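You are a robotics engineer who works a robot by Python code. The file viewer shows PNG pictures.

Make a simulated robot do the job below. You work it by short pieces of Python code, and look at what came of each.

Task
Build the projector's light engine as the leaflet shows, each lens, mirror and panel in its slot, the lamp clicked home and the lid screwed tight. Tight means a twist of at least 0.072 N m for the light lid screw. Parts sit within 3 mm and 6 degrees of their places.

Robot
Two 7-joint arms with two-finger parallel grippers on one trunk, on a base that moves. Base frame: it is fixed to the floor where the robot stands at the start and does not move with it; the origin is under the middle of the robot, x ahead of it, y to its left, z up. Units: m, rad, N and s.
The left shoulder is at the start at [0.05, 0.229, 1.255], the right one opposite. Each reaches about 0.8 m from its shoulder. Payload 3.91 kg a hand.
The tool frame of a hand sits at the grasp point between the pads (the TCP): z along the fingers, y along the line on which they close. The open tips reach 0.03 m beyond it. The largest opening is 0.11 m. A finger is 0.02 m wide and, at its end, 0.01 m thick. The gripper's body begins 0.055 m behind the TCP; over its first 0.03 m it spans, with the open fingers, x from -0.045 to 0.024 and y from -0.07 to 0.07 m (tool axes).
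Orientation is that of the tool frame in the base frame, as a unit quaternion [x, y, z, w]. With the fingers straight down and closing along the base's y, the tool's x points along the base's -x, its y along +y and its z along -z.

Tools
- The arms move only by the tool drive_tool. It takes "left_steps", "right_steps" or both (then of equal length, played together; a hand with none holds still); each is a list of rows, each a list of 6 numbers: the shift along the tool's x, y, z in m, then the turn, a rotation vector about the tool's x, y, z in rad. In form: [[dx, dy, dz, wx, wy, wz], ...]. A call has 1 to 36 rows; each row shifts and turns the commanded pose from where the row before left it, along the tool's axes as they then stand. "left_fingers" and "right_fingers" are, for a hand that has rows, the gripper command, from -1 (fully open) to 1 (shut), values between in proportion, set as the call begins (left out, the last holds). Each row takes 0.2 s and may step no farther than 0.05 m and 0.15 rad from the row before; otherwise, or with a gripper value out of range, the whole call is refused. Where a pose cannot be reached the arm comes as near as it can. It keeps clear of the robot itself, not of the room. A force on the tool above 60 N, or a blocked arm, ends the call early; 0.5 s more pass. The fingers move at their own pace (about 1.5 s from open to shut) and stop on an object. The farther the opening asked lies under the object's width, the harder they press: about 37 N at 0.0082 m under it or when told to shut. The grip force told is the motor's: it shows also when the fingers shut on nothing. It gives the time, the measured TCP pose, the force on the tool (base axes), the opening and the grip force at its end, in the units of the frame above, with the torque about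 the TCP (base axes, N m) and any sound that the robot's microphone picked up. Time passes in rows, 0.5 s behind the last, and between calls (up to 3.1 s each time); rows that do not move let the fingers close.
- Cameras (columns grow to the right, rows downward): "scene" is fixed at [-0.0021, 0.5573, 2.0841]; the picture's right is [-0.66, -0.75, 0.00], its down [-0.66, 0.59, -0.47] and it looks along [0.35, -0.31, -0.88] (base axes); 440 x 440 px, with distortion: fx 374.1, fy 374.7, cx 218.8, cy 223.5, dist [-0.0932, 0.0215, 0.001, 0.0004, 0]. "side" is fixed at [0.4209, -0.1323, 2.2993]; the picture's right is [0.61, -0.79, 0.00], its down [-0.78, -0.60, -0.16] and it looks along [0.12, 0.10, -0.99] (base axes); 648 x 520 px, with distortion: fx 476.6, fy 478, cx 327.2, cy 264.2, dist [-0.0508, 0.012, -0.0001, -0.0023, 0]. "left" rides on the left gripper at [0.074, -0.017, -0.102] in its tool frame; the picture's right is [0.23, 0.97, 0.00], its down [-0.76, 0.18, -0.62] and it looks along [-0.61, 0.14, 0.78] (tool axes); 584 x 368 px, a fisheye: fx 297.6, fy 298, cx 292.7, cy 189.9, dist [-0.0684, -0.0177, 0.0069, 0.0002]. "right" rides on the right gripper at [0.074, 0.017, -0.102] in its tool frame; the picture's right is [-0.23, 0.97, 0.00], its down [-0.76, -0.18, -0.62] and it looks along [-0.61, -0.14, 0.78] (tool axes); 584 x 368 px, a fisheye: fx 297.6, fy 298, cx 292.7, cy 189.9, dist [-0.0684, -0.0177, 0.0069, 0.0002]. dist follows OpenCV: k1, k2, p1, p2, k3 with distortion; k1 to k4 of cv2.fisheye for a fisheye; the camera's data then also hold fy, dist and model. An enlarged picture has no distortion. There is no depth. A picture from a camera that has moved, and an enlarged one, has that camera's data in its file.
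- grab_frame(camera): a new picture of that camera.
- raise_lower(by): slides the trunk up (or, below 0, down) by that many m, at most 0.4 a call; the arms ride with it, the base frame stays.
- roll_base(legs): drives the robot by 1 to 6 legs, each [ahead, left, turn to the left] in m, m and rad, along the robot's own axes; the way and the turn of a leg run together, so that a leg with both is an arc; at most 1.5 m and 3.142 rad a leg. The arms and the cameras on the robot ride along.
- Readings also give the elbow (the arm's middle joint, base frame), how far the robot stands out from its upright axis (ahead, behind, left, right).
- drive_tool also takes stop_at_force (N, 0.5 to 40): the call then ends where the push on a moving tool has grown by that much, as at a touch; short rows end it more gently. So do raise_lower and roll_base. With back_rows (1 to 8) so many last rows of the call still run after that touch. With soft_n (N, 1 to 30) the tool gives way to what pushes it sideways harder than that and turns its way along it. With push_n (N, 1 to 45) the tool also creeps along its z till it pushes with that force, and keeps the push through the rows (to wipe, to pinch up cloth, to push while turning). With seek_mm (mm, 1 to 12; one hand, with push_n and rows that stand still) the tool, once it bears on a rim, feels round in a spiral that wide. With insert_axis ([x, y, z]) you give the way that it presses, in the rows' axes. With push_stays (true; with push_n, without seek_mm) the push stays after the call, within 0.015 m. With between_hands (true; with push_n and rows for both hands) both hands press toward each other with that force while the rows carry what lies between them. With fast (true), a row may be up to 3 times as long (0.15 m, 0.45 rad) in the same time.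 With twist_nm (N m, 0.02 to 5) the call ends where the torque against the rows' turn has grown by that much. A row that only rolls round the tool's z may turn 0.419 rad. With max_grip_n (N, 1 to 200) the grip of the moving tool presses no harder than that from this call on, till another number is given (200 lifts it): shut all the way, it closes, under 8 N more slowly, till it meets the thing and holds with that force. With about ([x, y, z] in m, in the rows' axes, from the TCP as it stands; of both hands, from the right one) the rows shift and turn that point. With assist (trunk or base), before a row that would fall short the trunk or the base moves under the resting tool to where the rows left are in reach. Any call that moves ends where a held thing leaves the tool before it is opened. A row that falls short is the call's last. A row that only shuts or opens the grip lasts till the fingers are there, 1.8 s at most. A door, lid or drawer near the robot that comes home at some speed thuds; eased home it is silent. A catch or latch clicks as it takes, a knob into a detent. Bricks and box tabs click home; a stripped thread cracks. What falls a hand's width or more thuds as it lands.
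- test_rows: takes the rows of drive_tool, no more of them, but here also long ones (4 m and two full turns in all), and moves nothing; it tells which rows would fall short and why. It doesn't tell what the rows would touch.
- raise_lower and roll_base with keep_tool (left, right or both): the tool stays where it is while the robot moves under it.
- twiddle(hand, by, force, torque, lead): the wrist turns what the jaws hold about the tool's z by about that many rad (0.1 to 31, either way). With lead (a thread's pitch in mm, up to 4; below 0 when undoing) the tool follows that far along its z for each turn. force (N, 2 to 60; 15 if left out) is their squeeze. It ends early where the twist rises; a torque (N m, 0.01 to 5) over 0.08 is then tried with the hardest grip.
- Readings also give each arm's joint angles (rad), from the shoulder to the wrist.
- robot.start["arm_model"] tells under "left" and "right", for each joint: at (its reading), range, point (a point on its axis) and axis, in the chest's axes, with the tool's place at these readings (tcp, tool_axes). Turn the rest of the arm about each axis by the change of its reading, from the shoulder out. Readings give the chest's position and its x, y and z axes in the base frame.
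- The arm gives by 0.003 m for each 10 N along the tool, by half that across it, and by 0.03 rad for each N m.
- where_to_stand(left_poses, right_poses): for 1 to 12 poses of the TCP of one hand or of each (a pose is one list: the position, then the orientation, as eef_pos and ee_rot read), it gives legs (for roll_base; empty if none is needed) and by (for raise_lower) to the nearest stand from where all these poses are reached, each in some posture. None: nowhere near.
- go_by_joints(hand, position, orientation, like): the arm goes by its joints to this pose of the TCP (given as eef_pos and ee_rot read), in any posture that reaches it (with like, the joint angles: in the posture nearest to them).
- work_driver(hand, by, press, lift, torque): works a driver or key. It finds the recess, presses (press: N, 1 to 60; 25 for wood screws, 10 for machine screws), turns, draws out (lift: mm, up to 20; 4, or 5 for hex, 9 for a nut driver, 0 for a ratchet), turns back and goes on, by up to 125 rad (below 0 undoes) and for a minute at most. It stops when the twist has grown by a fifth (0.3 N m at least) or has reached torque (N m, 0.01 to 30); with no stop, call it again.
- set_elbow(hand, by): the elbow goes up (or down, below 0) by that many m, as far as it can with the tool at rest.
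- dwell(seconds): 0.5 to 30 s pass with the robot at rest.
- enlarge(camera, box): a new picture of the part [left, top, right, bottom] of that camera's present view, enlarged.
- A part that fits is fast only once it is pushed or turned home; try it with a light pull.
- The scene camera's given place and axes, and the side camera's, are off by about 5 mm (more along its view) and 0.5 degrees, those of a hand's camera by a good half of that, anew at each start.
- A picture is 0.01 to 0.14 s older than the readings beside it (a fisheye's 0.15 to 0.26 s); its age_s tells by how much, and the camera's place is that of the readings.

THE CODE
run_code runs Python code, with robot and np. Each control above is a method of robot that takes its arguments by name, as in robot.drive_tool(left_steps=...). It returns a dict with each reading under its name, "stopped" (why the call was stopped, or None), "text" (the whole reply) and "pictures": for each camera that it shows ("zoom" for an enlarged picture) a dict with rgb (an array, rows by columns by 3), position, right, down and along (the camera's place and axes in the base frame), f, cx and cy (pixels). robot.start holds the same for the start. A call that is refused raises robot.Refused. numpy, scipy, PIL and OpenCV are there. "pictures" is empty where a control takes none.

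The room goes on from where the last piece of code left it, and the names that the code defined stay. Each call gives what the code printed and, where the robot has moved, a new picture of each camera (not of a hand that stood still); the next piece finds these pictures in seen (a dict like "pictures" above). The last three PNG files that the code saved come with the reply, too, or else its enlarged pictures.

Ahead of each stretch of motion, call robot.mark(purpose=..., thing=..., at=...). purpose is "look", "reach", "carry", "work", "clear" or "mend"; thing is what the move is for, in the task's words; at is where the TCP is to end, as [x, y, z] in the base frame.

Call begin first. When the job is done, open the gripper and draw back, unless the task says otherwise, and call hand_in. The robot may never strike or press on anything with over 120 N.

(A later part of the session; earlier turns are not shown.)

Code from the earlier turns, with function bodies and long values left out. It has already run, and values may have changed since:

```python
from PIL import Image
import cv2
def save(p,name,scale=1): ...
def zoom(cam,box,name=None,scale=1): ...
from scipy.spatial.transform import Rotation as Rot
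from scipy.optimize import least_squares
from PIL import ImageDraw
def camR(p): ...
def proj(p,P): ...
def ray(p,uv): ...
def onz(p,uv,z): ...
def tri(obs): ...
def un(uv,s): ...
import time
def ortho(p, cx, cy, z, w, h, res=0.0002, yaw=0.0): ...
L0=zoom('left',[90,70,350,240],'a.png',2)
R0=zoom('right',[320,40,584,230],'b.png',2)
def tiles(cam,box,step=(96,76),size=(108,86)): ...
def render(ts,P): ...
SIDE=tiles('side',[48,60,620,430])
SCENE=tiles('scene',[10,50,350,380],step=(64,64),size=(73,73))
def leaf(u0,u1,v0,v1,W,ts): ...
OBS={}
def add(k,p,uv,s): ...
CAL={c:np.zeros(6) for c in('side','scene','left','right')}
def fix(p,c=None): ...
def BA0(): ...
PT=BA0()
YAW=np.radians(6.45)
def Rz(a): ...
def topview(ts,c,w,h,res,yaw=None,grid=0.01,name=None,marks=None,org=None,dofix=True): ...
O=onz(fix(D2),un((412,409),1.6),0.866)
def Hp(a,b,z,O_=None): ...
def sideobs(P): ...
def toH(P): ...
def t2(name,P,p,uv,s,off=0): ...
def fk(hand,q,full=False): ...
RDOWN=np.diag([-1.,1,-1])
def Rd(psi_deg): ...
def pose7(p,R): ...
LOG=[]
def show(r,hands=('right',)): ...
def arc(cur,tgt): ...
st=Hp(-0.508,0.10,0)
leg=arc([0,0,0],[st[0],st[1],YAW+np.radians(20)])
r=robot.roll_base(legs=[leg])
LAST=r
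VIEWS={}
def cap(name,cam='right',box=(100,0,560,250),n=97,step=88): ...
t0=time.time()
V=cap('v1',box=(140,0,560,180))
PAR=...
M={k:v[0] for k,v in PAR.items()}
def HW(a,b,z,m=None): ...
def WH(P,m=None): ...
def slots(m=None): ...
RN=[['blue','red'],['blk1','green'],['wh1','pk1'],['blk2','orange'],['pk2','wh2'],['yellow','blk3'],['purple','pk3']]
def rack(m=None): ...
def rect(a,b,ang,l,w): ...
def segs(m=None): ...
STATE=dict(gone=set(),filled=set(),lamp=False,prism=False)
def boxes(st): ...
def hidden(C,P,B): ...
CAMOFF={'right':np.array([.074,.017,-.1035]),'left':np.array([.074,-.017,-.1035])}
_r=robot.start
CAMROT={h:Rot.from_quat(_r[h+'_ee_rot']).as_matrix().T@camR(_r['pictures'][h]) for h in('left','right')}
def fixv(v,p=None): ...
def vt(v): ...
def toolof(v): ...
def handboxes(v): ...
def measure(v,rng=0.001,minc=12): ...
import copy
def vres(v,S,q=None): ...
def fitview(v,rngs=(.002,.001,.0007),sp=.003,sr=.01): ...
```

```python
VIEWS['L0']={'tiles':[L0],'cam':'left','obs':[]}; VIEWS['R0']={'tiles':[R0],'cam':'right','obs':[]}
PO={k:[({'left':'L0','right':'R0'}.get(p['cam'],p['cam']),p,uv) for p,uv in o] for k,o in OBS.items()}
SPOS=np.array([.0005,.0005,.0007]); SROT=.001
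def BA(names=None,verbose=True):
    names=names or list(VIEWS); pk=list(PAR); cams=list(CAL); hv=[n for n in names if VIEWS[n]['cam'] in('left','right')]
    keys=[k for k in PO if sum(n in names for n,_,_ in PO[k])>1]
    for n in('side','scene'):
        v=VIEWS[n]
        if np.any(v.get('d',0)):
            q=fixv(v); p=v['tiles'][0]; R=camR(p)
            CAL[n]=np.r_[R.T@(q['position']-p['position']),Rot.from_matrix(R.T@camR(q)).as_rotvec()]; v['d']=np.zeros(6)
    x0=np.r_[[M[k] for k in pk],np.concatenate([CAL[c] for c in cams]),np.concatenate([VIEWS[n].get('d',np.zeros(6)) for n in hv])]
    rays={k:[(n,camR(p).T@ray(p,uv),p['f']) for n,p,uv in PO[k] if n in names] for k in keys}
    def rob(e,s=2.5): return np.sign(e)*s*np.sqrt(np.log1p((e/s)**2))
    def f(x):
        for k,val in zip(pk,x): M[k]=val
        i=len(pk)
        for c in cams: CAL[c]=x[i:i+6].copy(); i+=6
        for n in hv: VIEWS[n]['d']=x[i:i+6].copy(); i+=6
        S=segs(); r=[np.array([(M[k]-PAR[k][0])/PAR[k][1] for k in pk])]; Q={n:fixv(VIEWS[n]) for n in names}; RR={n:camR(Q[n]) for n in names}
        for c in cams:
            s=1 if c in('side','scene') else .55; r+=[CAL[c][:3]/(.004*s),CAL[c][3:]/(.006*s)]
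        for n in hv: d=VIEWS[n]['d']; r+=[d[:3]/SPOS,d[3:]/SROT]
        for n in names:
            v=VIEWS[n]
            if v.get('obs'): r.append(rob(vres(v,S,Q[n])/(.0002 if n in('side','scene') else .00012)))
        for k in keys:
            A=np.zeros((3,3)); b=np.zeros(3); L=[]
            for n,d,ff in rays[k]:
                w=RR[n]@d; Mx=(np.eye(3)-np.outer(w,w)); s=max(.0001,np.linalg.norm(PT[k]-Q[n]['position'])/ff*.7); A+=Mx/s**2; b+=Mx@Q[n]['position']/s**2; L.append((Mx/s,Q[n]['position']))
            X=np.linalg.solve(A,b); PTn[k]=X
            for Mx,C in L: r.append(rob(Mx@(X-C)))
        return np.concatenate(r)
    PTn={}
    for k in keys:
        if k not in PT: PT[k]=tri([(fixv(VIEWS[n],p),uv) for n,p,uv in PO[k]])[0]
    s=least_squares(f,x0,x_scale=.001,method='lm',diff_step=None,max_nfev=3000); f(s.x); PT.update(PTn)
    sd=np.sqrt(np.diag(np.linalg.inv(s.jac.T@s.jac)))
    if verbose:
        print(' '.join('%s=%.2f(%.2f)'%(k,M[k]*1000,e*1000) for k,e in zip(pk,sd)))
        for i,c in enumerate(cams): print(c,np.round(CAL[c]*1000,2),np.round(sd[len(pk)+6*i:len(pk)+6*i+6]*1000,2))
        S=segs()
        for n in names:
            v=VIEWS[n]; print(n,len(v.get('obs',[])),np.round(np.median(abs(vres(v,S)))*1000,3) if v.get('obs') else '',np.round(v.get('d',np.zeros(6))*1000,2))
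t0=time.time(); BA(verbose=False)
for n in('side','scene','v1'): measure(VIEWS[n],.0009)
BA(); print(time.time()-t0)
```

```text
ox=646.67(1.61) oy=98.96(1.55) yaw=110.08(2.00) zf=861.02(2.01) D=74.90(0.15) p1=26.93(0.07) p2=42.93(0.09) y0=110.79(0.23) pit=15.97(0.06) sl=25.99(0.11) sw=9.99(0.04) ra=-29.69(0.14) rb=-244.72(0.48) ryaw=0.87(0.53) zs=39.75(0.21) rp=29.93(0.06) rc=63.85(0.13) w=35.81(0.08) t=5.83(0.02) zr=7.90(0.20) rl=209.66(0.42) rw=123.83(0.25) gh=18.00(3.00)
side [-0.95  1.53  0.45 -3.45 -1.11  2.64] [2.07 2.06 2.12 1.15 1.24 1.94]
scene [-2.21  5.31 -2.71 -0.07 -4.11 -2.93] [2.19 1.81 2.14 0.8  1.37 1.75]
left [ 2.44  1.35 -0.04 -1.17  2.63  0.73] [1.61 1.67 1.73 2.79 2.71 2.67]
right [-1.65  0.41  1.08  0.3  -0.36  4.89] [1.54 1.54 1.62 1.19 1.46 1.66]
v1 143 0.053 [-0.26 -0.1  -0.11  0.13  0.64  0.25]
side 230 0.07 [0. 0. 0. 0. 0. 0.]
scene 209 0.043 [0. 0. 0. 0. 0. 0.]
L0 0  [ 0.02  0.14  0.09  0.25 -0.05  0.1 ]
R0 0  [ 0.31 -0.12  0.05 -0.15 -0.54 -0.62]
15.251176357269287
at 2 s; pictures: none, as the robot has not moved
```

```python
for k,val in dict(D=.075,p1=.027,p2=.043,y0=.111,pit=.016,rp=.030,rc=.064,ryaw=0).items(): PAR[k]=(val,.00002 if k!='ryaw' else .001)
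BA()
def hview(ts,a,b,z,w,h,res,name=None,marks=None,grid=.01):
    return topview(ts,HW(a,b,z),w,h,res,yaw=M['yaw'],org=(M['ox'],M['oy']),name=name,marks=marks,dofix=False,grid=grid)
def loop(a,b,ang,l,w,z): q=rect(a,b,ang,l,w); return [HW(x[0],x[1],z) for x in q+q[:1]]
def Rd(psi): return Rz(M['yaw']+np.radians(psi))@RDOWN
def rows_for(p0,R0,wps,v=0.04,w=0.14,blend=0.03,acc=2.0):
    Ps=[np.array(p0,float)]+[np.array(x[0],float) for x in wps]; Rs=[R0]+[x[1] for x in wps]
    # orientation as summed rotation vectors (base axes), each leg under pi
    legs=[(Ps[i+1]-Ps[i],Rot.from_matrix(Rs[i+1]@Rs[i].T).as_rotvec()) for i in range(len(wps))]
    T=[max(np.linalg.norm(d)/v,np.linalg.norm(r)/w,1e-3) for d,r in legs]; cum=np.r_[0,np.cumsum(T)]
    bl=[0]+[min(blend/max(np.linalg.norm(legs[i][0])/T[i],1e-6),blend/max(np.linalg.norm(legs[i+1][0])/T[i+1],1e-6),T[i]/2,T[i+1]/2) for i in range(len(T)-1)]+[0]
    def ramp(t,b): return np.where(t<=-b,0,np.where(t>=b,t,(t+b)**2/(4*b+1e-12)))
    def at(t):
        p=Ps[0].copy(); R=R0
        for i,(d,r) in enumerate(legs):
            f=float(ramp(t-cum[i],bl[i])-ramp(t-cum[i+1],bl[i+1]))/T[i]; p=p+d*f; R=Rot.from_rotvec(r*f).as_matrix()@R
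        return p,R
    n=int(np.ceil(cum[-1]+acc)); sp=np.minimum(1,np.minimum(np.arange(n)+.7,n-np.arange(n)-.3)/acc)
    while sp.sum()<cum[-1]: n+=1; sp=np.minimum(1,np.minimum(np.arange(n)+.7,n-np.arange(n)-.3)/acc)
    ts=np.cumsum(sp)/sp.sum()*cum[-1]; rows=[]; p,R=Ps[0],R0
    for t in ts:
        p2,R2=at(t); rows.append([float(x) for x in np.r_[R.T@(p2-p),Rot.from_matrix(R.T@R2).as_rotvec()]]); p,R=p2,R2
    return rows
def campose(hand):
    p=robot.grab_frame(camera=hand)['pictures'][hand]; R=camR(p)@CAMROT[hand].T
    return p['position']-R@CAMOFF[hand],R
hview(vt(VIEWS['side']),-.1845,-.282,.037,.08,.08,.00012,'a.png',[loop(-.1845,-.282,13.7,.05,.05,.037)])
print(campose('right'),fk('right',LAST['right_joint angles'])[0]@np.array(LAST['chest axes'])+LAST['chest position'])
p,R=campose('right')
rows=rows_for(p,R,[(HW(-.1845,-.282,.15),Rd(-70)),(HW(-.1845,-.282,.115),Rd(-76.3))]); print(len(rows))
print(robot.test_rows(right_steps=rows)['text'])
```

```text
ox=647.44(1.43) oy=98.96(1.55) yaw=110.04(1.99) zf=859.79(1.55) D=75.01(0.02) p1=27.00(0.02) p2=43.00(0.02) y0=111.00(0.02) pit=16.00(0.02) sl=26.06(0.09) sw=10.01(0.04) ra=-29.77(0.12) rb=-245.15(0.08) ryaw=0.73(0.45) zs=39.81(0.19) rp=29.99(0.01) rc=63.99(0.02) w=35.88(0.04) t=5.84(0.02) zr=7.92(0.20) rl=210.06(0.10) rw=124.07(0.07) gh=18.00(3.00)
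side [-0.92  1.35 -0.96 -3.42 -0.77  2.72] [1.97 2.02 1.55 1.12 1.16 1.94]
scene [-2.49  5.8  -3.97  0.04 -4.18 -2.79] [2.1  1.75 1.57 0.76 1.33 1.74]
left [ 2.48  1.21  0.08 -0.94  2.75  0.68] [1.61 1.66 1.72 2.78 2.7  2.67]
right [-2.15  0.44  1.7   0.35 -0.58  4.89] [1.45 1.54 1.49 1.18 1.45 1.66]
v1 143 0.052 [-0.23 -0.09 -0.14  0.19  0.63  0.21]
side 230 0.073 [0. 0. 0. 0. 0. 0.]
scene 209 0.041 [0. 0. 0. 0. 0. 0.]
L0 0  [ 0.02  0.14  0.07  0.25 -0.03  0.11]
R0 0  [ 0.29 -0.15  0.03 -0.22 -0.5  -0.59]
(array([ 0.6284, -0.1256,  1.141 ]), array([[-0.8925, -0.451 ,  0.0016],
       [-0.451 ,  0.8925, -0.0004],
       [-0.0013, -0.0011, -1.    ]])) [ 0.6277 -0.1269  1.1416]
15
every row is in reach
at 2 s; pictures: scene, side, a.png
```

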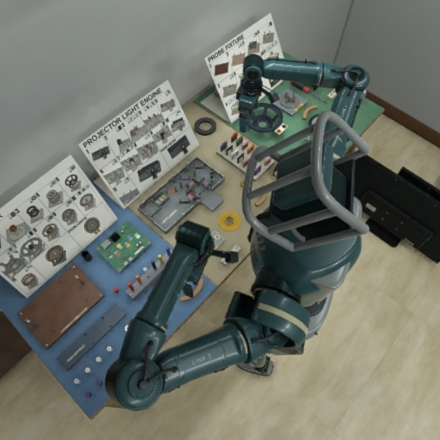

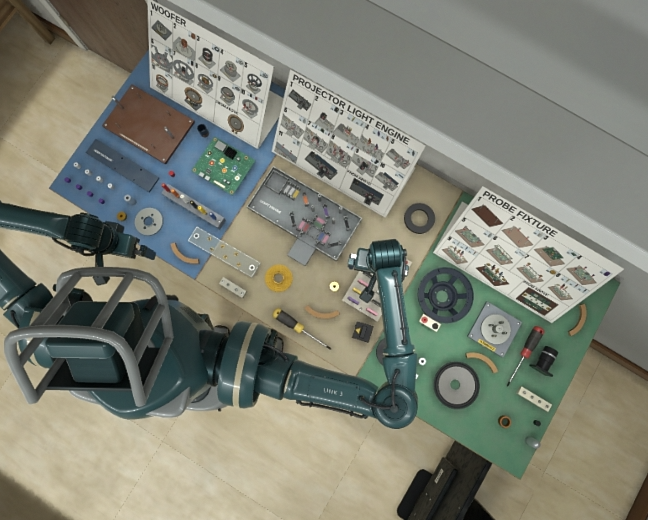

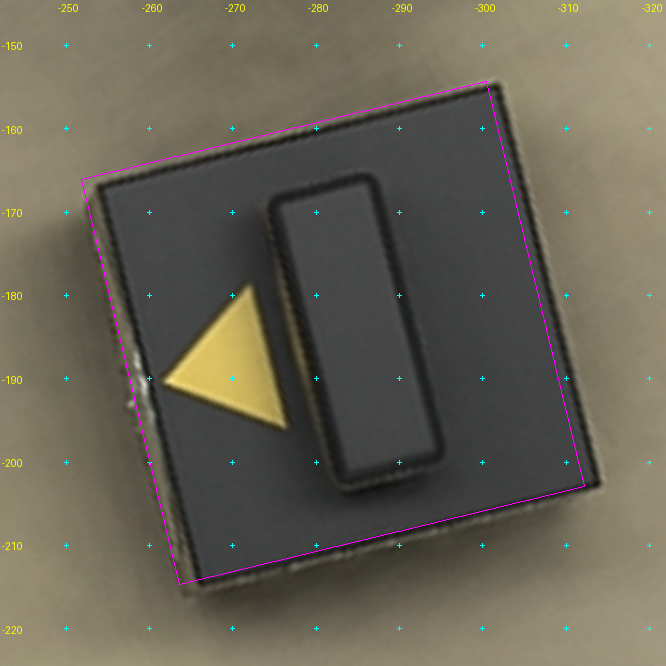

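```python
def _cr(s):
    az=np.radians(13.11); el=0.7828; h=np.sqrt(1-el**2)
    al=np.array([-h*np.cos(az),-s*h*np.sin(az),el]); ri=np.array([-s*np.sin(az),np.cos(az),0]); return np.array([ri,np.cross(al,ri),al]).T
CAMROT={'right':_cr(1),'left':_cr(-1)}; print(CAMROT['right'].T)
def fing(g): return float(np.clip(1-2*g/0.11,-1,1))
def Hshow(p,R):
    Q=Rz(M['yaw']).T@R@RDOWN; e=Rot.from_matrix(Q).as_euler('zyx',degrees=True)
    return 'H mm %s psi %.2f tilt(b,a) %.2f %.2f'%(np.round(WH(p)*1000,2),*e)
CMD={}
def go(hand,wps,g=None,frm=None,v=.04,w=.14,blend=.03,acc=2.0,still=0,**kw):
    global LAST
    p,R=frm or CMD.get(hand) or campose(hand)
    rows=rows_for(p,R,wps,v,w,blend,acc)+[[0.]*6]*still
    args={hand+'_steps':rows}; args.update(kw)
    if g is not None: args[hand+'_fingers']=g
    r=robot.drive_tool(**args); LAST=r; show(r,(hand,))
    CMD[hand]=None if r['stopped'] else (np.array(wps[-1][0]),wps[-1][1])
    print(len(rows),'rows; aim',Hshow(*wps[-1]),'| now',Hshow(*campose(hand)))
    return r
LA=(-.1847,-.2839)
robot.mark(purpose='reach',thing='lamp',at=HW(*LA,.070).tolist())
r=go('right',[(HW(*LA,.15),Rd(-70)),(HW(*LA,.112),Rd(-76.2))],g=fing(.062))
```

```text
[[-0.2268  0.9739  0.    ]
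 [-0.7624 -0.1776 -0.6223]
 [-0.6061 -0.1411  0.7828]]
t 5.6 stopped: None
right [ 0.4952 -0.2051  0.9727] H [-0.1813 -0.2825  0.9727] rot [0.573, 0.819, -0.001, 0.0] F [-1.2, 0.1, 0.1] T [0.0, 0.02, 0.04] gap 0.0623 0.0 q [0.511, 2.155, -1.33, 2.302, 1.515, -0.709, 1.936]
right joints allow a turn about the tool's z of: [1.047, -4.887]
15 rows; aim H mm [-184.7 -283.9  112. ] psi -76.20 tilt(b,a) 0.00 -0.00 | now H mm [-186.14 -286.75  114.74] psi -76.29 tilt(b,a) -0.00 -0.25
at 6 s; pictures: scene, right, side
```

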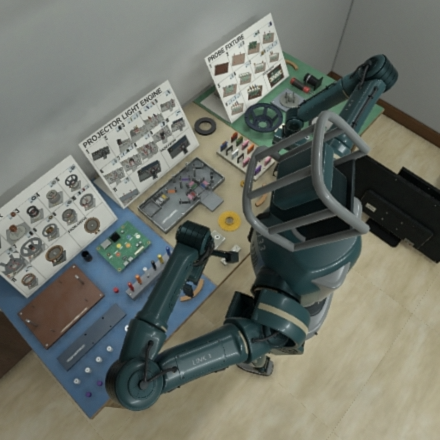

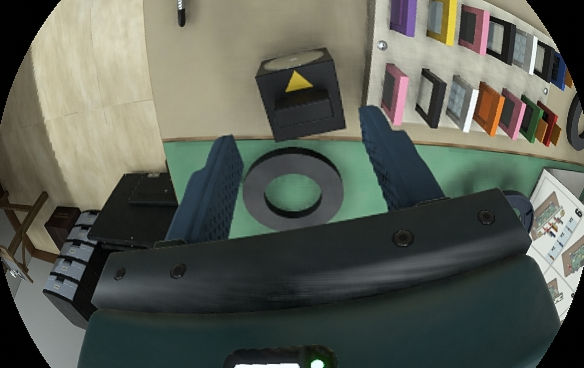

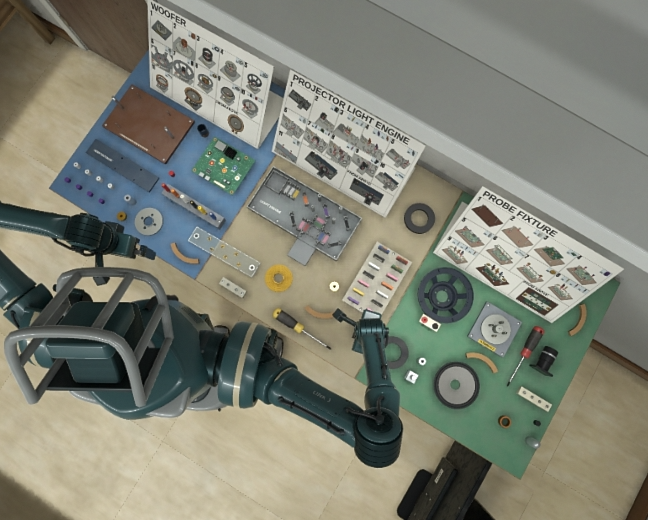

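```python
SPOS=np.array([.001,.001,.0012]); SROT=.0012
def newview(name,cam='right',box=(190,0,500,180),held=None,**kw):
    cap(name,cam,box); v=VIEWS[name]; v['state']=copy.deepcopy(STATE); v['cmd']=CMD.get(cam); v['d']=np.zeros(6)
    if held: v['held']=held
    return v
v=newview('v2')
hview(vt(v),-.08,-.245,.040,.14,.14,.0002,'a.png',[loop(*x,.036,.006,M['zs']) for x in rack().values()])
hview(vt(v),*LA,.037,.09,.09,.00012,'b.png',[loop(*LA,13.8,.05,.05,.037)])
F1=zoom('right',[180,120,277,217]);F2=zoom('right',[345,95,442,192]); save(np.hstack([F1['rgb'],F2['rgb']]),'c.png',1.4)
```

```text
at 6 s; pictures: a.png, b.png, c.png
```

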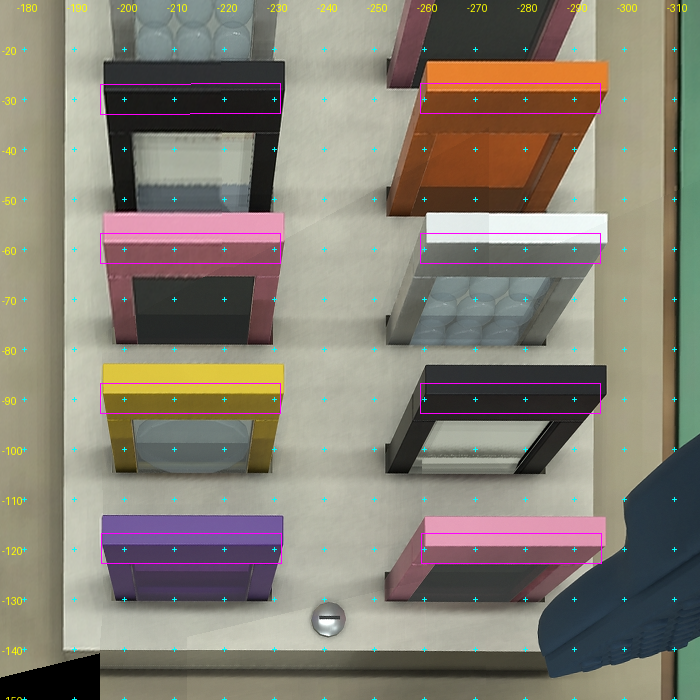

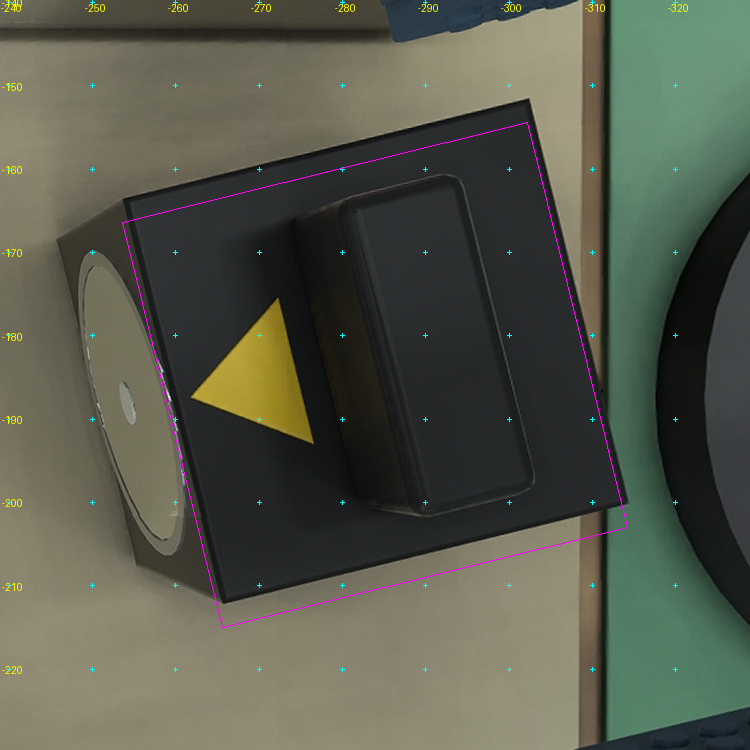

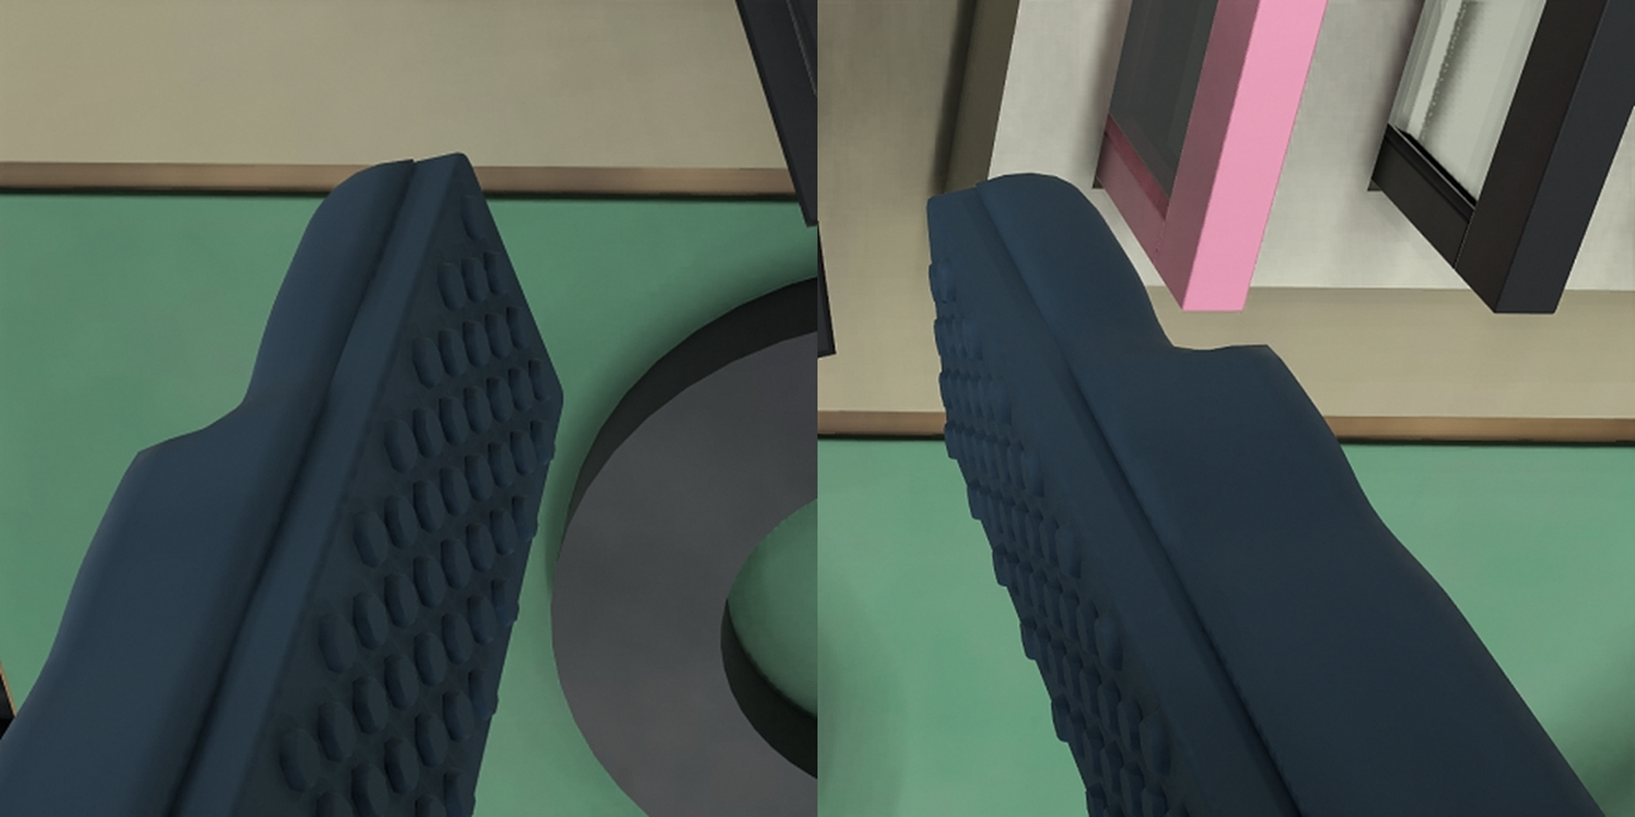

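```python
v['d']=np.r_[Rz(M['yaw'])@np.array([-.0037,.0007,0]),0,0,0]; print(fitview(v))
BA()
def toolcam(p,hand='right',cal=True):
    q=dict(p); R=CAMROT[hand]; q['position']=CAMOFF[hand].copy(); q['right'],q['down'],q['along']=R.T; q['cam']=hand
    return fix(q) if cal else q
def ony(p,uv,y):
    d=ray(p,uv); o=p['position']; return o+d*(y-o[1])/d[1]
for cal in(False,True):
    print(ony(toolcam(F1,cal=cal),un((463,153),1.4),-.03115),ony(toolcam(F1,cal=cal),un((562,395),1.4),-.03115),ony(toolcam(F2,cal=cal),un((929-818,198),1.4),.03115))
V1=[toolcam(t) for t in VIEWS['v1']['tiles']]
def faceview(ts,y,x0,x1,z0,z1,res=.00006):
    X,Z=np.meshgrid(np.arange(x0,x1,res),np.arange(z0,z1,res)); im=Image.fromarray(render(ts,np.stack([X,0*X+y,Z],-1))); d=ImageDraw.Draw(im)
    for x in np.arange(np.ceil(x0/.005)*5,x1*1000,5):
        for z in np.arange(np.ceil(z0/.005)*5,z1*1000,5):
            u,w=(x/1000-x0)/res,(z/1000-z0)/res; d.line([(u-2,w),(u+2,w)],fill=(255,255,0)); d.line([(u,w-2),(u,w+2)],fill=(255,255,0))
            if x%10==0 and z%10==0: d.text((u+3,w),'%d,%d'%(x,z),fill=(255,255,0))
    return np.array(im)
def gam(a,g=.55): return (255*(a/255.)**g).astype(np.uint8)
save(gam(np.hstack([faceview(V1,-.0551,-.018,.018,-.005,.037),faceview([toolcam(F1)],-.03115,-.018,.018,-.005,.037)])),'a.png')
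```

```text
(134, 0.039, array([-2.6769, -0.872 , -1.2488,  2.0754,  3.3388,  4.5726]))
ox=648.72(0.94) oy=97.81(0.91) yaw=109.81(1.94) zf=860.10(1.58) D=75.01(0.02) p1=27.00(0.02) p2=43.00(0.02) y0=111.00(0.02) pit=16.00(0.02) sl=26.05(0.09) sw=10.01(0.04) ra=-29.76(0.12) rb=-245.13(0.08) ryaw=0.70(0.45) zs=39.85(0.18) rp=29.99(0.01) rc=64.00(0.02) w=35.88(0.03) t=5.85(0.02) zr=8.02(0.19) rl=210.01(0.09) rw=124.08(0.07) gh=18.00(3.00)
side [ 0.41  0.98 -1.14 -3.43 -0.54  2.89] [1.68 1.74 1.58 1.11 1.13 1.88]
scene [-2.98  4.52 -3.26  0.31 -3.85 -2.63] [2.12 1.45 1.51 0.74 1.27 1.7 ]
left [ 1.5   1.43  0.37 -1.45  1.88  0.32] [1.54 1.67 1.72 2.75 2.65 2.68]
right [-3.2   1.63  2.63  1.31 -0.57  2.67] [0.83 1.19 1.33 0.94 1.35 1.6 ]
v1 143 0.052 [-0.64 -0.38  0.24  1.33  0.26 -1.76]
side 230 0.073 [0. 0. 0. 0. 0. 0.]
scene 209 0.044 [0. 0. 0. 0. 0. 0.]
L0 0  [ 0.2   0.37  0.18  0.26 -0.14  0.12]
R0 0  [ 1.19 -0.11  0.43  0.14 -0.84 -0.85]
v2 134 0.038 [-0.59 -0.2  -0.98  0.83  1.64  2.28]
[ 0.0101 -0.0311  0.0363] [-0.0104 -0.0311  0.0366] [ 0.0292  0.0312 -0.0049]
[ 0.0132 -0.0311  0.0266] [-0.0056 -0.0311  0.0268] [0.0154 0.0312 0.0222]
at 6 s; pictures: a.png
```

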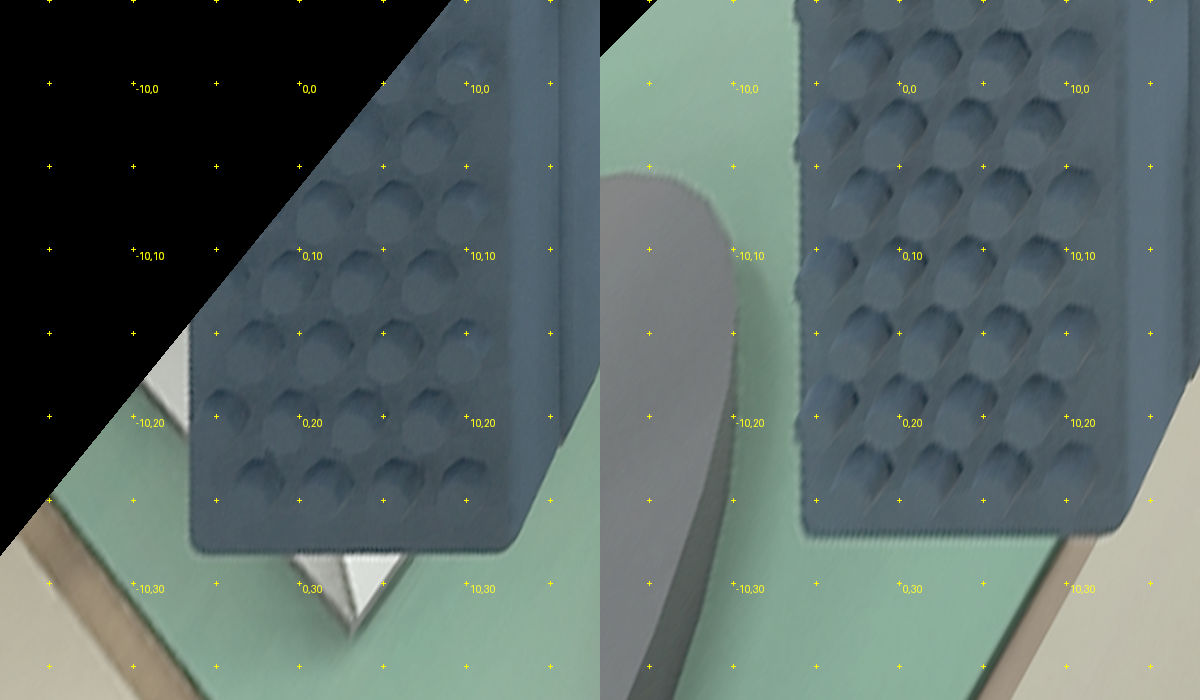

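```python
save(gam(np.hstack([faceview(V1,.0551,-.015,.025,-.005,.037),faceview([toolcam(F2)],.03115,-.015,.025,-.005,.037)])),'a.png')
CALF=CAL['right'].copy()
```

```text
at 6 s; pictures: a.png
```

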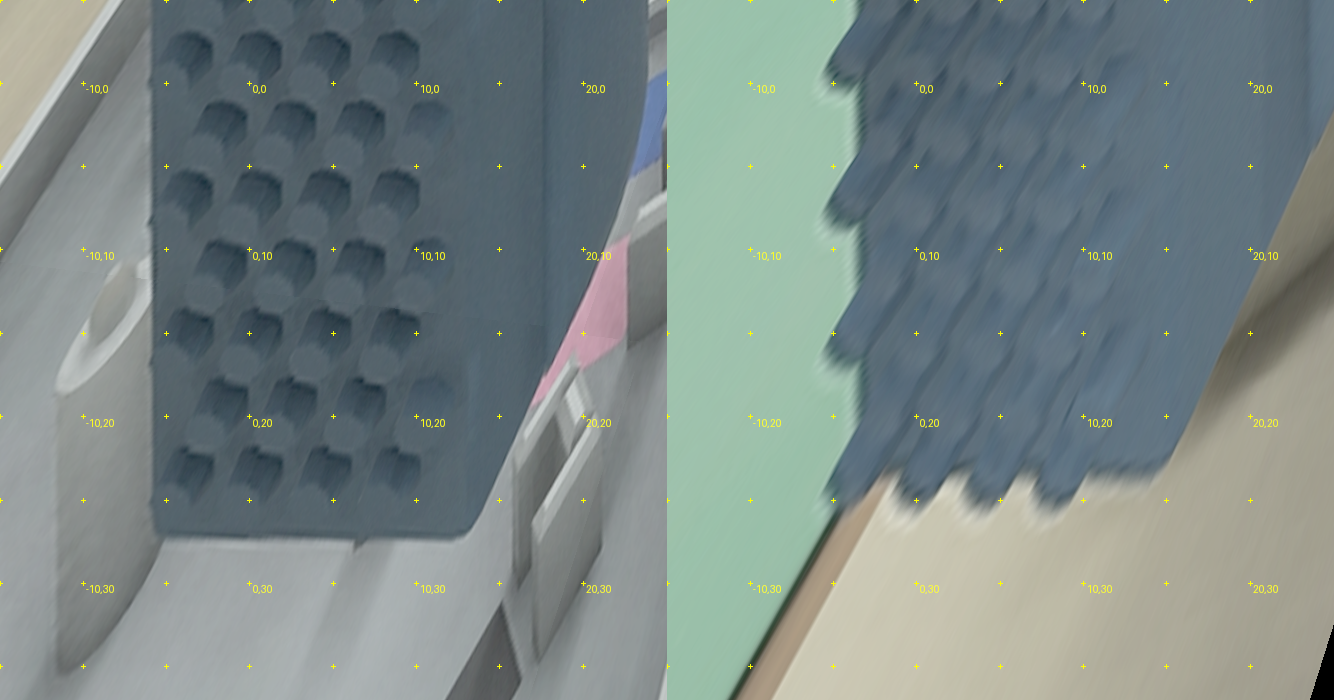

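```python
PAR.update(hw=(.010,.0005),dl=(.0007,.0005),zt=(.030,.0005),fx0=(0,.0001))
for k in('hw','dl','zt','fx0'): M[k]=PAR[k][0]
FOBS={'right':[],'left':[]}
def tcam(hand,c):
    R=CAMROT[hand]; return CAMOFF[hand]+R@c[:3],R@Rot.from_rotvec(c[3:]).as_matrix()
def addf(hand,c,g,s,far,near):
    C,R=tcam(hand,c)
    for sx,(x,z) in((-1,far),(1,near)):
        d=R.T@(np.array([x/1000,s*g/2,z/1000])-C); FOBS[hand].append((g,s,sx,d/np.linalg.norm(d)))
addf('right',CALF,.1102,-1,(-6.55,28.1),(12.7,28.1)); addf('right',CALF,.0623,-1,(-5.85,27.05),(13.25,27.0))
addf('right',CALF,.1102,1,(-5.8,27.3),(13.2,27.3)); addf('right',CALF,.0623,1,(-3.3,23.3),(14.9,23.4))
def fres():
    r=[]
    for h in FOBS:
        C,R=tcam(h,CAL[h])
        for g,s,sx,d in FOBS[h]:
            P=np.array([M['fx0']+sx*M['hw'],s*(g/2+M['dl']),M['zt']])-C; w=R@d; r.append(P-w*(w@P))
    return np.concatenate(r)
for n in('L0','R0'): VIEWS[n]['r']={k:x for k,x in robot.start.items() if k!='pictures'}
def BA(names=None,verbose=True):
    names=names or list(VIEWS); pk=list(PAR); cams=list(CAL); hv=[n for n in names if VIEWS[n]['cam'] in('left','right')]
    keys=[k for k in PO if sum(n in names for n,_,_ in PO[k])>1]
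    x0=np.r_[[M[k] for k in pk],np.concatenate([CAL[c] for c in cams]),np.concatenate([VIEWS[n].get('d',np.zeros(6)) for n in hv])]
    rays={k:[(n,camR(p).T@ray(p,uv),p['f']) for n,p,uv in PO[k] if n in names] for k in keys}
    def rob(e,s=2.5): return np.sign(e)*s*np.sqrt(np.log1p((e/s)**2))
    PTn={}
    for k in keys:
        if k not in PT: PT[k]=tri([(fixv(VIEWS[n],p),uv) for n,p,uv in PO[k]])[0]
    def f(x):
        for k,val in zip(pk,x): M[k]=val
        i=len(pk)
        for c in cams: CAL[c]=x[i:i+6].copy(); i+=6
        for n in hv: VIEWS[n]['d']=x[i:i+6].copy(); i+=6
        S=segs(); r=[np.array([(M[k]-PAR[k][0])/PAR[k][1] for k in pk]),fres()/.0001]; Q={n:fixv(VIEWS[n]) for n in names}; RR={n:camR(Q[n]) for n in names}
        for c in cams:
            s=1 if c in('side','scene') else .6; r+=[CAL[c][:3]/(.005*s),CAL[c][3:]/(.006*s)]
        for n in hv:
            v=VIEWS[n]; d=v['d']; p,R=toolof(v); h=v['cam']
            r+=[d[:3]/SPOS,d[3:]/SROT,(p-v['r'][h+'_eef_pos'])/.0013,Rot.from_matrix(R@Rot.from_quat(v['r'][h+'_ee_rot']).as_matrix().T).as_rotvec()/.002]
        for n in names:
            v=VIEWS[n]
            if v.get('obs'): r.append(rob(vres(v,S,Q[n])/(.0002 if n in('side','scene') else .00012)))
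        for k in keys:
            A=np.zeros((3,3)); b=np.zeros(3); L=[]
            for n,d,ff in rays[k]:
                w=RR[n]@d; Mx=(np.eye(3)-np.outer(w,w)); s=max(.0001,np.linalg.norm(PT[k]-Q[n]['position'])/ff*.7); A+=Mx/s**2; b+=Mx@Q[n]['position']/s**2; L.append((Mx/s,Q[n]['position']))
            X=np.linalg.solve(A,b); PTn[k]=X
            for Mx,C in L: r.append(rob(Mx@(X-C)))
        return np.concatenate(r)
    s=least_squares(f,x0,x_scale=.001,method='lm',max_nfev=4000); f(s.x); PT.update(PTn)
    sd=np.sqrt(np.diag(np.linalg.inv(s.jac.T@s.jac)))
    if verbose:
        print(' '.join('%s=%.2f(%.2f)'%(k,M[k]*1000,e*1000) for k,e in zip(pk,sd) if e>.000025))
        for i,c in enumerate(cams): print(c,np.round(CAL[c]*1000,2),np.round(sd[len(pk)+6*i:len(pk)+6*i+6]*1000,2))
        S=segs(); print('finger rms',np.round(fres().std()*1000,3))
        for n in hv:
            v=VIEWS[n]; p,R=toolof(v); h=v['cam']
            print(n,len(v.get('obs',[])),np.round(np.median(abs(vres(v,S)))*1000,3) if v.get('obs') else '',np.round(v['d']*1000,1),'eef',np.round((p-v['r'][h+'_eef_pos'])*1000,1),Hshow(p,R))
BA()
hview(vt(v),*LA,.037,.09,.09,.00012,'a.png',[loop(*LA,13.8,.05,.05,.037)])
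hview(vt(v),*LA,.055,.07,.07,.00012,'b.png',[loop(*LA,13.8,.036,.012,.055)]);
```

```text
ox=650.39(0.62) oy=97.51(0.56) yaw=108.65(1.13) zf=860.30(0.83) sl=26.05(0.09) sw=10.01(0.04) ra=-29.77(0.12) rb=-245.13(0.08) ryaw=0.68(0.45) zs=39.85(0.18) w=35.88(0.03) zr=8.03(0.18) rl=210.01(0.09) rw=124.08(0.07) gh=18.00(3.00) hw=9.74(0.05) dl=1.09(0.13) zt=30.04(0.48) fx0=0.02(0.10)
side [ 1.1   0.06 -1.17 -3.29 -0.22  4.01] [1.63 1.71 0.92 1.13 1.12 1.07]
scene [-4.74  3.41 -2.78  0.43 -3.35 -1.57] [1.84 1.23 0.96 0.75 1.16 0.96]
left [ 1.87  3.06  0.59 -1.96  1.36  0.55] [1.68 1.81 1.86 3.03 2.92 2.77]
right [-2.63  3.3   3.49  1.09 -1.15  3.91] [0.15 0.34 0.55 0.84 0.92 0.65]
finger rms 0.037
v1 143 0.052 [-0.9 -1.5  0.1  0.9  0.3 -1.6] eef [ 0.9 -0.9 -0.1] H mm [ -47.13 -220.8   280.83] psi 20.49 tilt(b,a) -0.10 0.07
L0 0  [ 0.1 -0.  -0.6  0.1 -0.4 -0.1] eef [0.2 0.5 1. ] H mm [-390.6    86.25  327.5 ] psi -6.09 tilt(b,a) -0.06 -0.10
R0 0  [ 0.7 -0.2  0.3 -0.  -0.3 -0.5] eef [ 0.3  0.6 -0.1] H mm [-381.98 -519.03  281.89] psi -6.25 tilt(b,a) -0.06 0.03
v2 134 0.037 [ 0.   1.4 -1.2  1.2  1.9  2.4] eef [-1.3  0.   0.7] H mm [-188.36 -283.82  113.05] psi -76.07 tilt(b,a) 0.10 -0.17
at 6 s; pictures: a.png, b.png
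```

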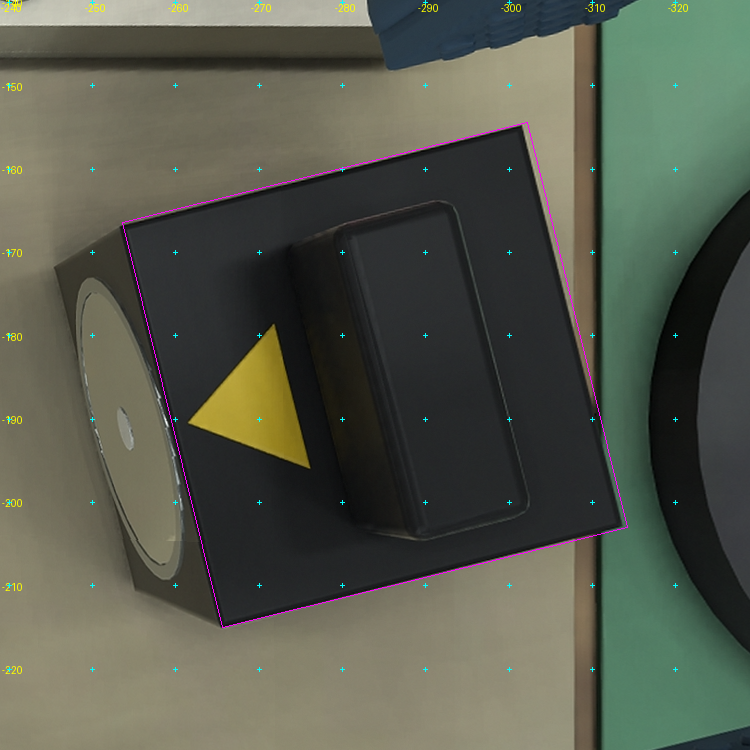

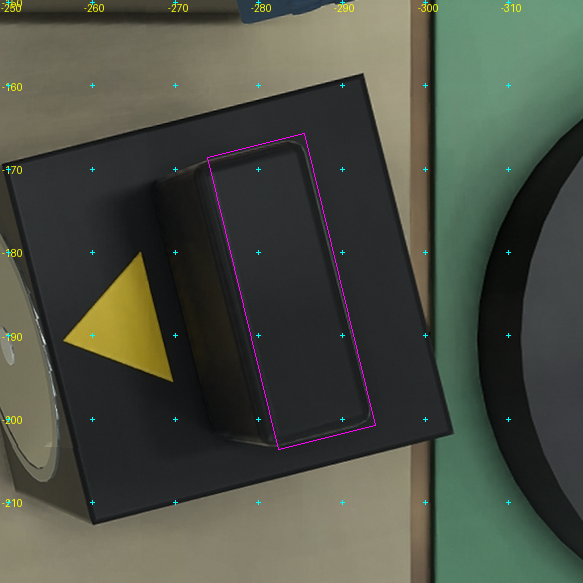

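```python
def grip(hand,g,**kw):
    global LAST
    r=robot.drive_tool(**{hand+'_steps':[[0.]*6],hand+'_fingers':g},**kw); LAST=r; show(r,(hand,)); return r
r=go('right',[(HW(*LA,.095),Rd(-76.2)),(HW(*LA,.069),Rd(-76.2))],frm=toolof(v),v=.015,blend=.008)
if not r['stopped'] and abs(r['right_force'][2])<3: r=grip('right',1)
```

```text
t 7.0 stopped: None
right [ 0.4985 -0.2025  0.9274] H [-0.1777 -0.2802  0.9274] rot [0.573, 0.82, -0.001, 0.0] F [0.6, 0.3, -0.3] T [0.0, -0.01, -0.03] gap 0.0623 0.1 q [0.468, 2.007, -1.377, 2.227, 1.351, -0.661, 2.063]
right joints allow a turn about the tool's z of: [0.873, -6.283]
5 rows; aim H mm [-184.7 -283.9   69. ] psi -76.20 tilt(b,a) 0.00 -0.00 | now H mm [-183.36 -283.01   67.25] psi -76.15 tilt(b,a) 0.15 -0.20
t 7.7 stopped: None
right [ 0.4981 -0.203   0.9275] H [-0.1782 -0.2807  0.9275] rot [0.573, 0.819, 0.002, 0.0] F [-0.3, 0.1, 1.8] T [-0.07, 0.07, 0.0] gap 0.0351 36.8 q [0.468, 2.012, -1.384, 2.227, 1.351, -0.649, 2.059]
right joints allow a turn about the tool's z of: [0.873, -6.283]
at 8 s; pictures: scene, right, side
```

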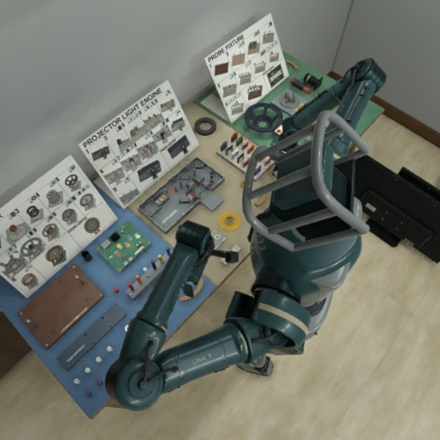

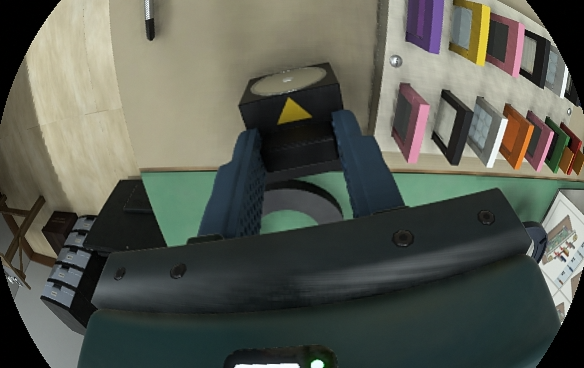

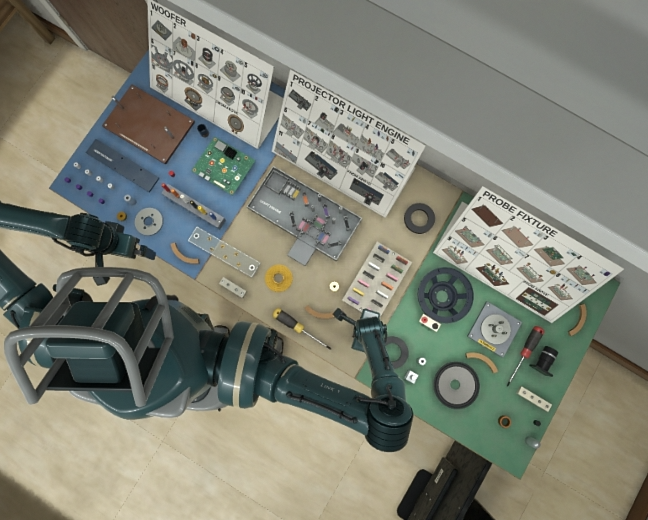

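```python
def show(r,hands=('right',)):
    LOG.append({k:v for k,v in r.items() if k!='pictures'})
    for h in hands:
        print('t',r.get('time'),'stop:',r.get('stopped'),h,'eefH',np.round(WH(r[h+'_eef_pos'])*1000,1),'F',r[h+'_force'],'T',r[h+'_ft_torque'],'gap',r[h+'_finger_gap'],r[h+'_finger_force'],'q',np.round(r[h+'_joint angles'],2))
    known=('time:','left_','right_','trunk travel','robot x','stands out','chest ','right joints allow','left joints allow')
    ex=[l for l in r['text'].split('\n') if not l.startswith(known)]
    if ex: print('   ',' | '.join(ex))
def locate(v,rngs=(.002,.001,.0007)):
    h=v['cam']; v['d']=np.zeros(6); p,R=toolof(v); est=[p,np.array(v['r'][h+'_eef_pos'])]
    if v.get('cmd'): est+=[v['cmd'][0]]*2
    v['d'][:3]=np.mean(est,0)-p
    n,e,d=fitview(v,rngs,sp=.002,sr=.003); p,R=toolof(v)
    print('fit n',n,'med',e,'d',np.round(d,1),Hshow(p,R)); return p,R
def toolview(v,z,cx=0,cy=0,w=.08,h=.08,res=.0001,name=None,marks=None):
    ts=[toolcam(t,v['cam']) for t in v['tiles']]
    Y,X=np.meshgrid(np.arange(cy-w/2,cy+w/2,res),np.arange(cx+h/2,cx-h/2,-res)); im=Image.fromarray(gam(render(ts,np.stack([X,Y,0*X+z],-1)),.7)); d=ImageDraw.Draw(im)
    f=lambda x,y:((y-cy+w/2)/res,(cx+h/2-x)/res)
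    for x in np.arange(-100,101,5):
        for y in np.arange(-100,101,5):
            u,t=f(x/1000,y/1000); d.line([(u-2,t),(u+2,t)],fill=(0,255,255)); d.line([(u,t-2),(u,t+2)],fill=(0,255,255))
            if y==0: d.text((2,t-5),'x%d'%x,fill=(255,255,0))
            if x==0 and y%10==0: d.text((u-8,2),'y%d'%y,fill=(255,255,0))
    for m in marks or []: d.line([f(q[0],q[1]) for q in m+m[:1]],fill=(255,0,255))
    if name: im.save(name)
    return im
v=newview('v3'); p,R=locate(v)
toolview(v,.033,.005,0,.07,.05,.00008,'a.png',[rect(0,0,0,.05,.05)]);
```

```text
fit n 93 med 0.04 d [ 1.4  1.4 -1.  -4.2  5.2  0. ] H mm [-182.81 -281.87   67.02] psi -76.16 tilt(b,a) 0.12 -0.25
at 8 s; pictures: a.png
```

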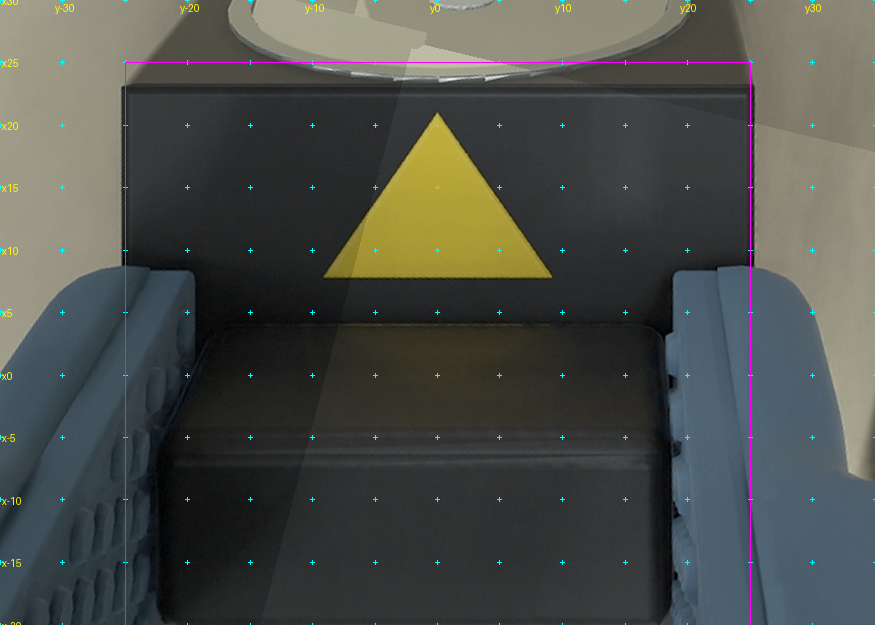

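```python
ims=[np.array(hview(vt(VIEWS[n]),.075,.17,.014,.085,.075,.00012,marks=[loop(.075,.181,0,.054,.054,.014)])) for n in('side','scene')]
save(np.hstack(ims),'a.png')
ims=[np.array(hview(vt(VIEWS[n]),.075,.127,.018,.06,.06,.00008,marks=[loop(*slots()[k],.036,.006,.018) for k in('W1','W2','Y')])) for n in('side','scene')]
save(np.hstack(ims),'b.png')
```

```text
at 8 s; pictures: a.png, b.png
```

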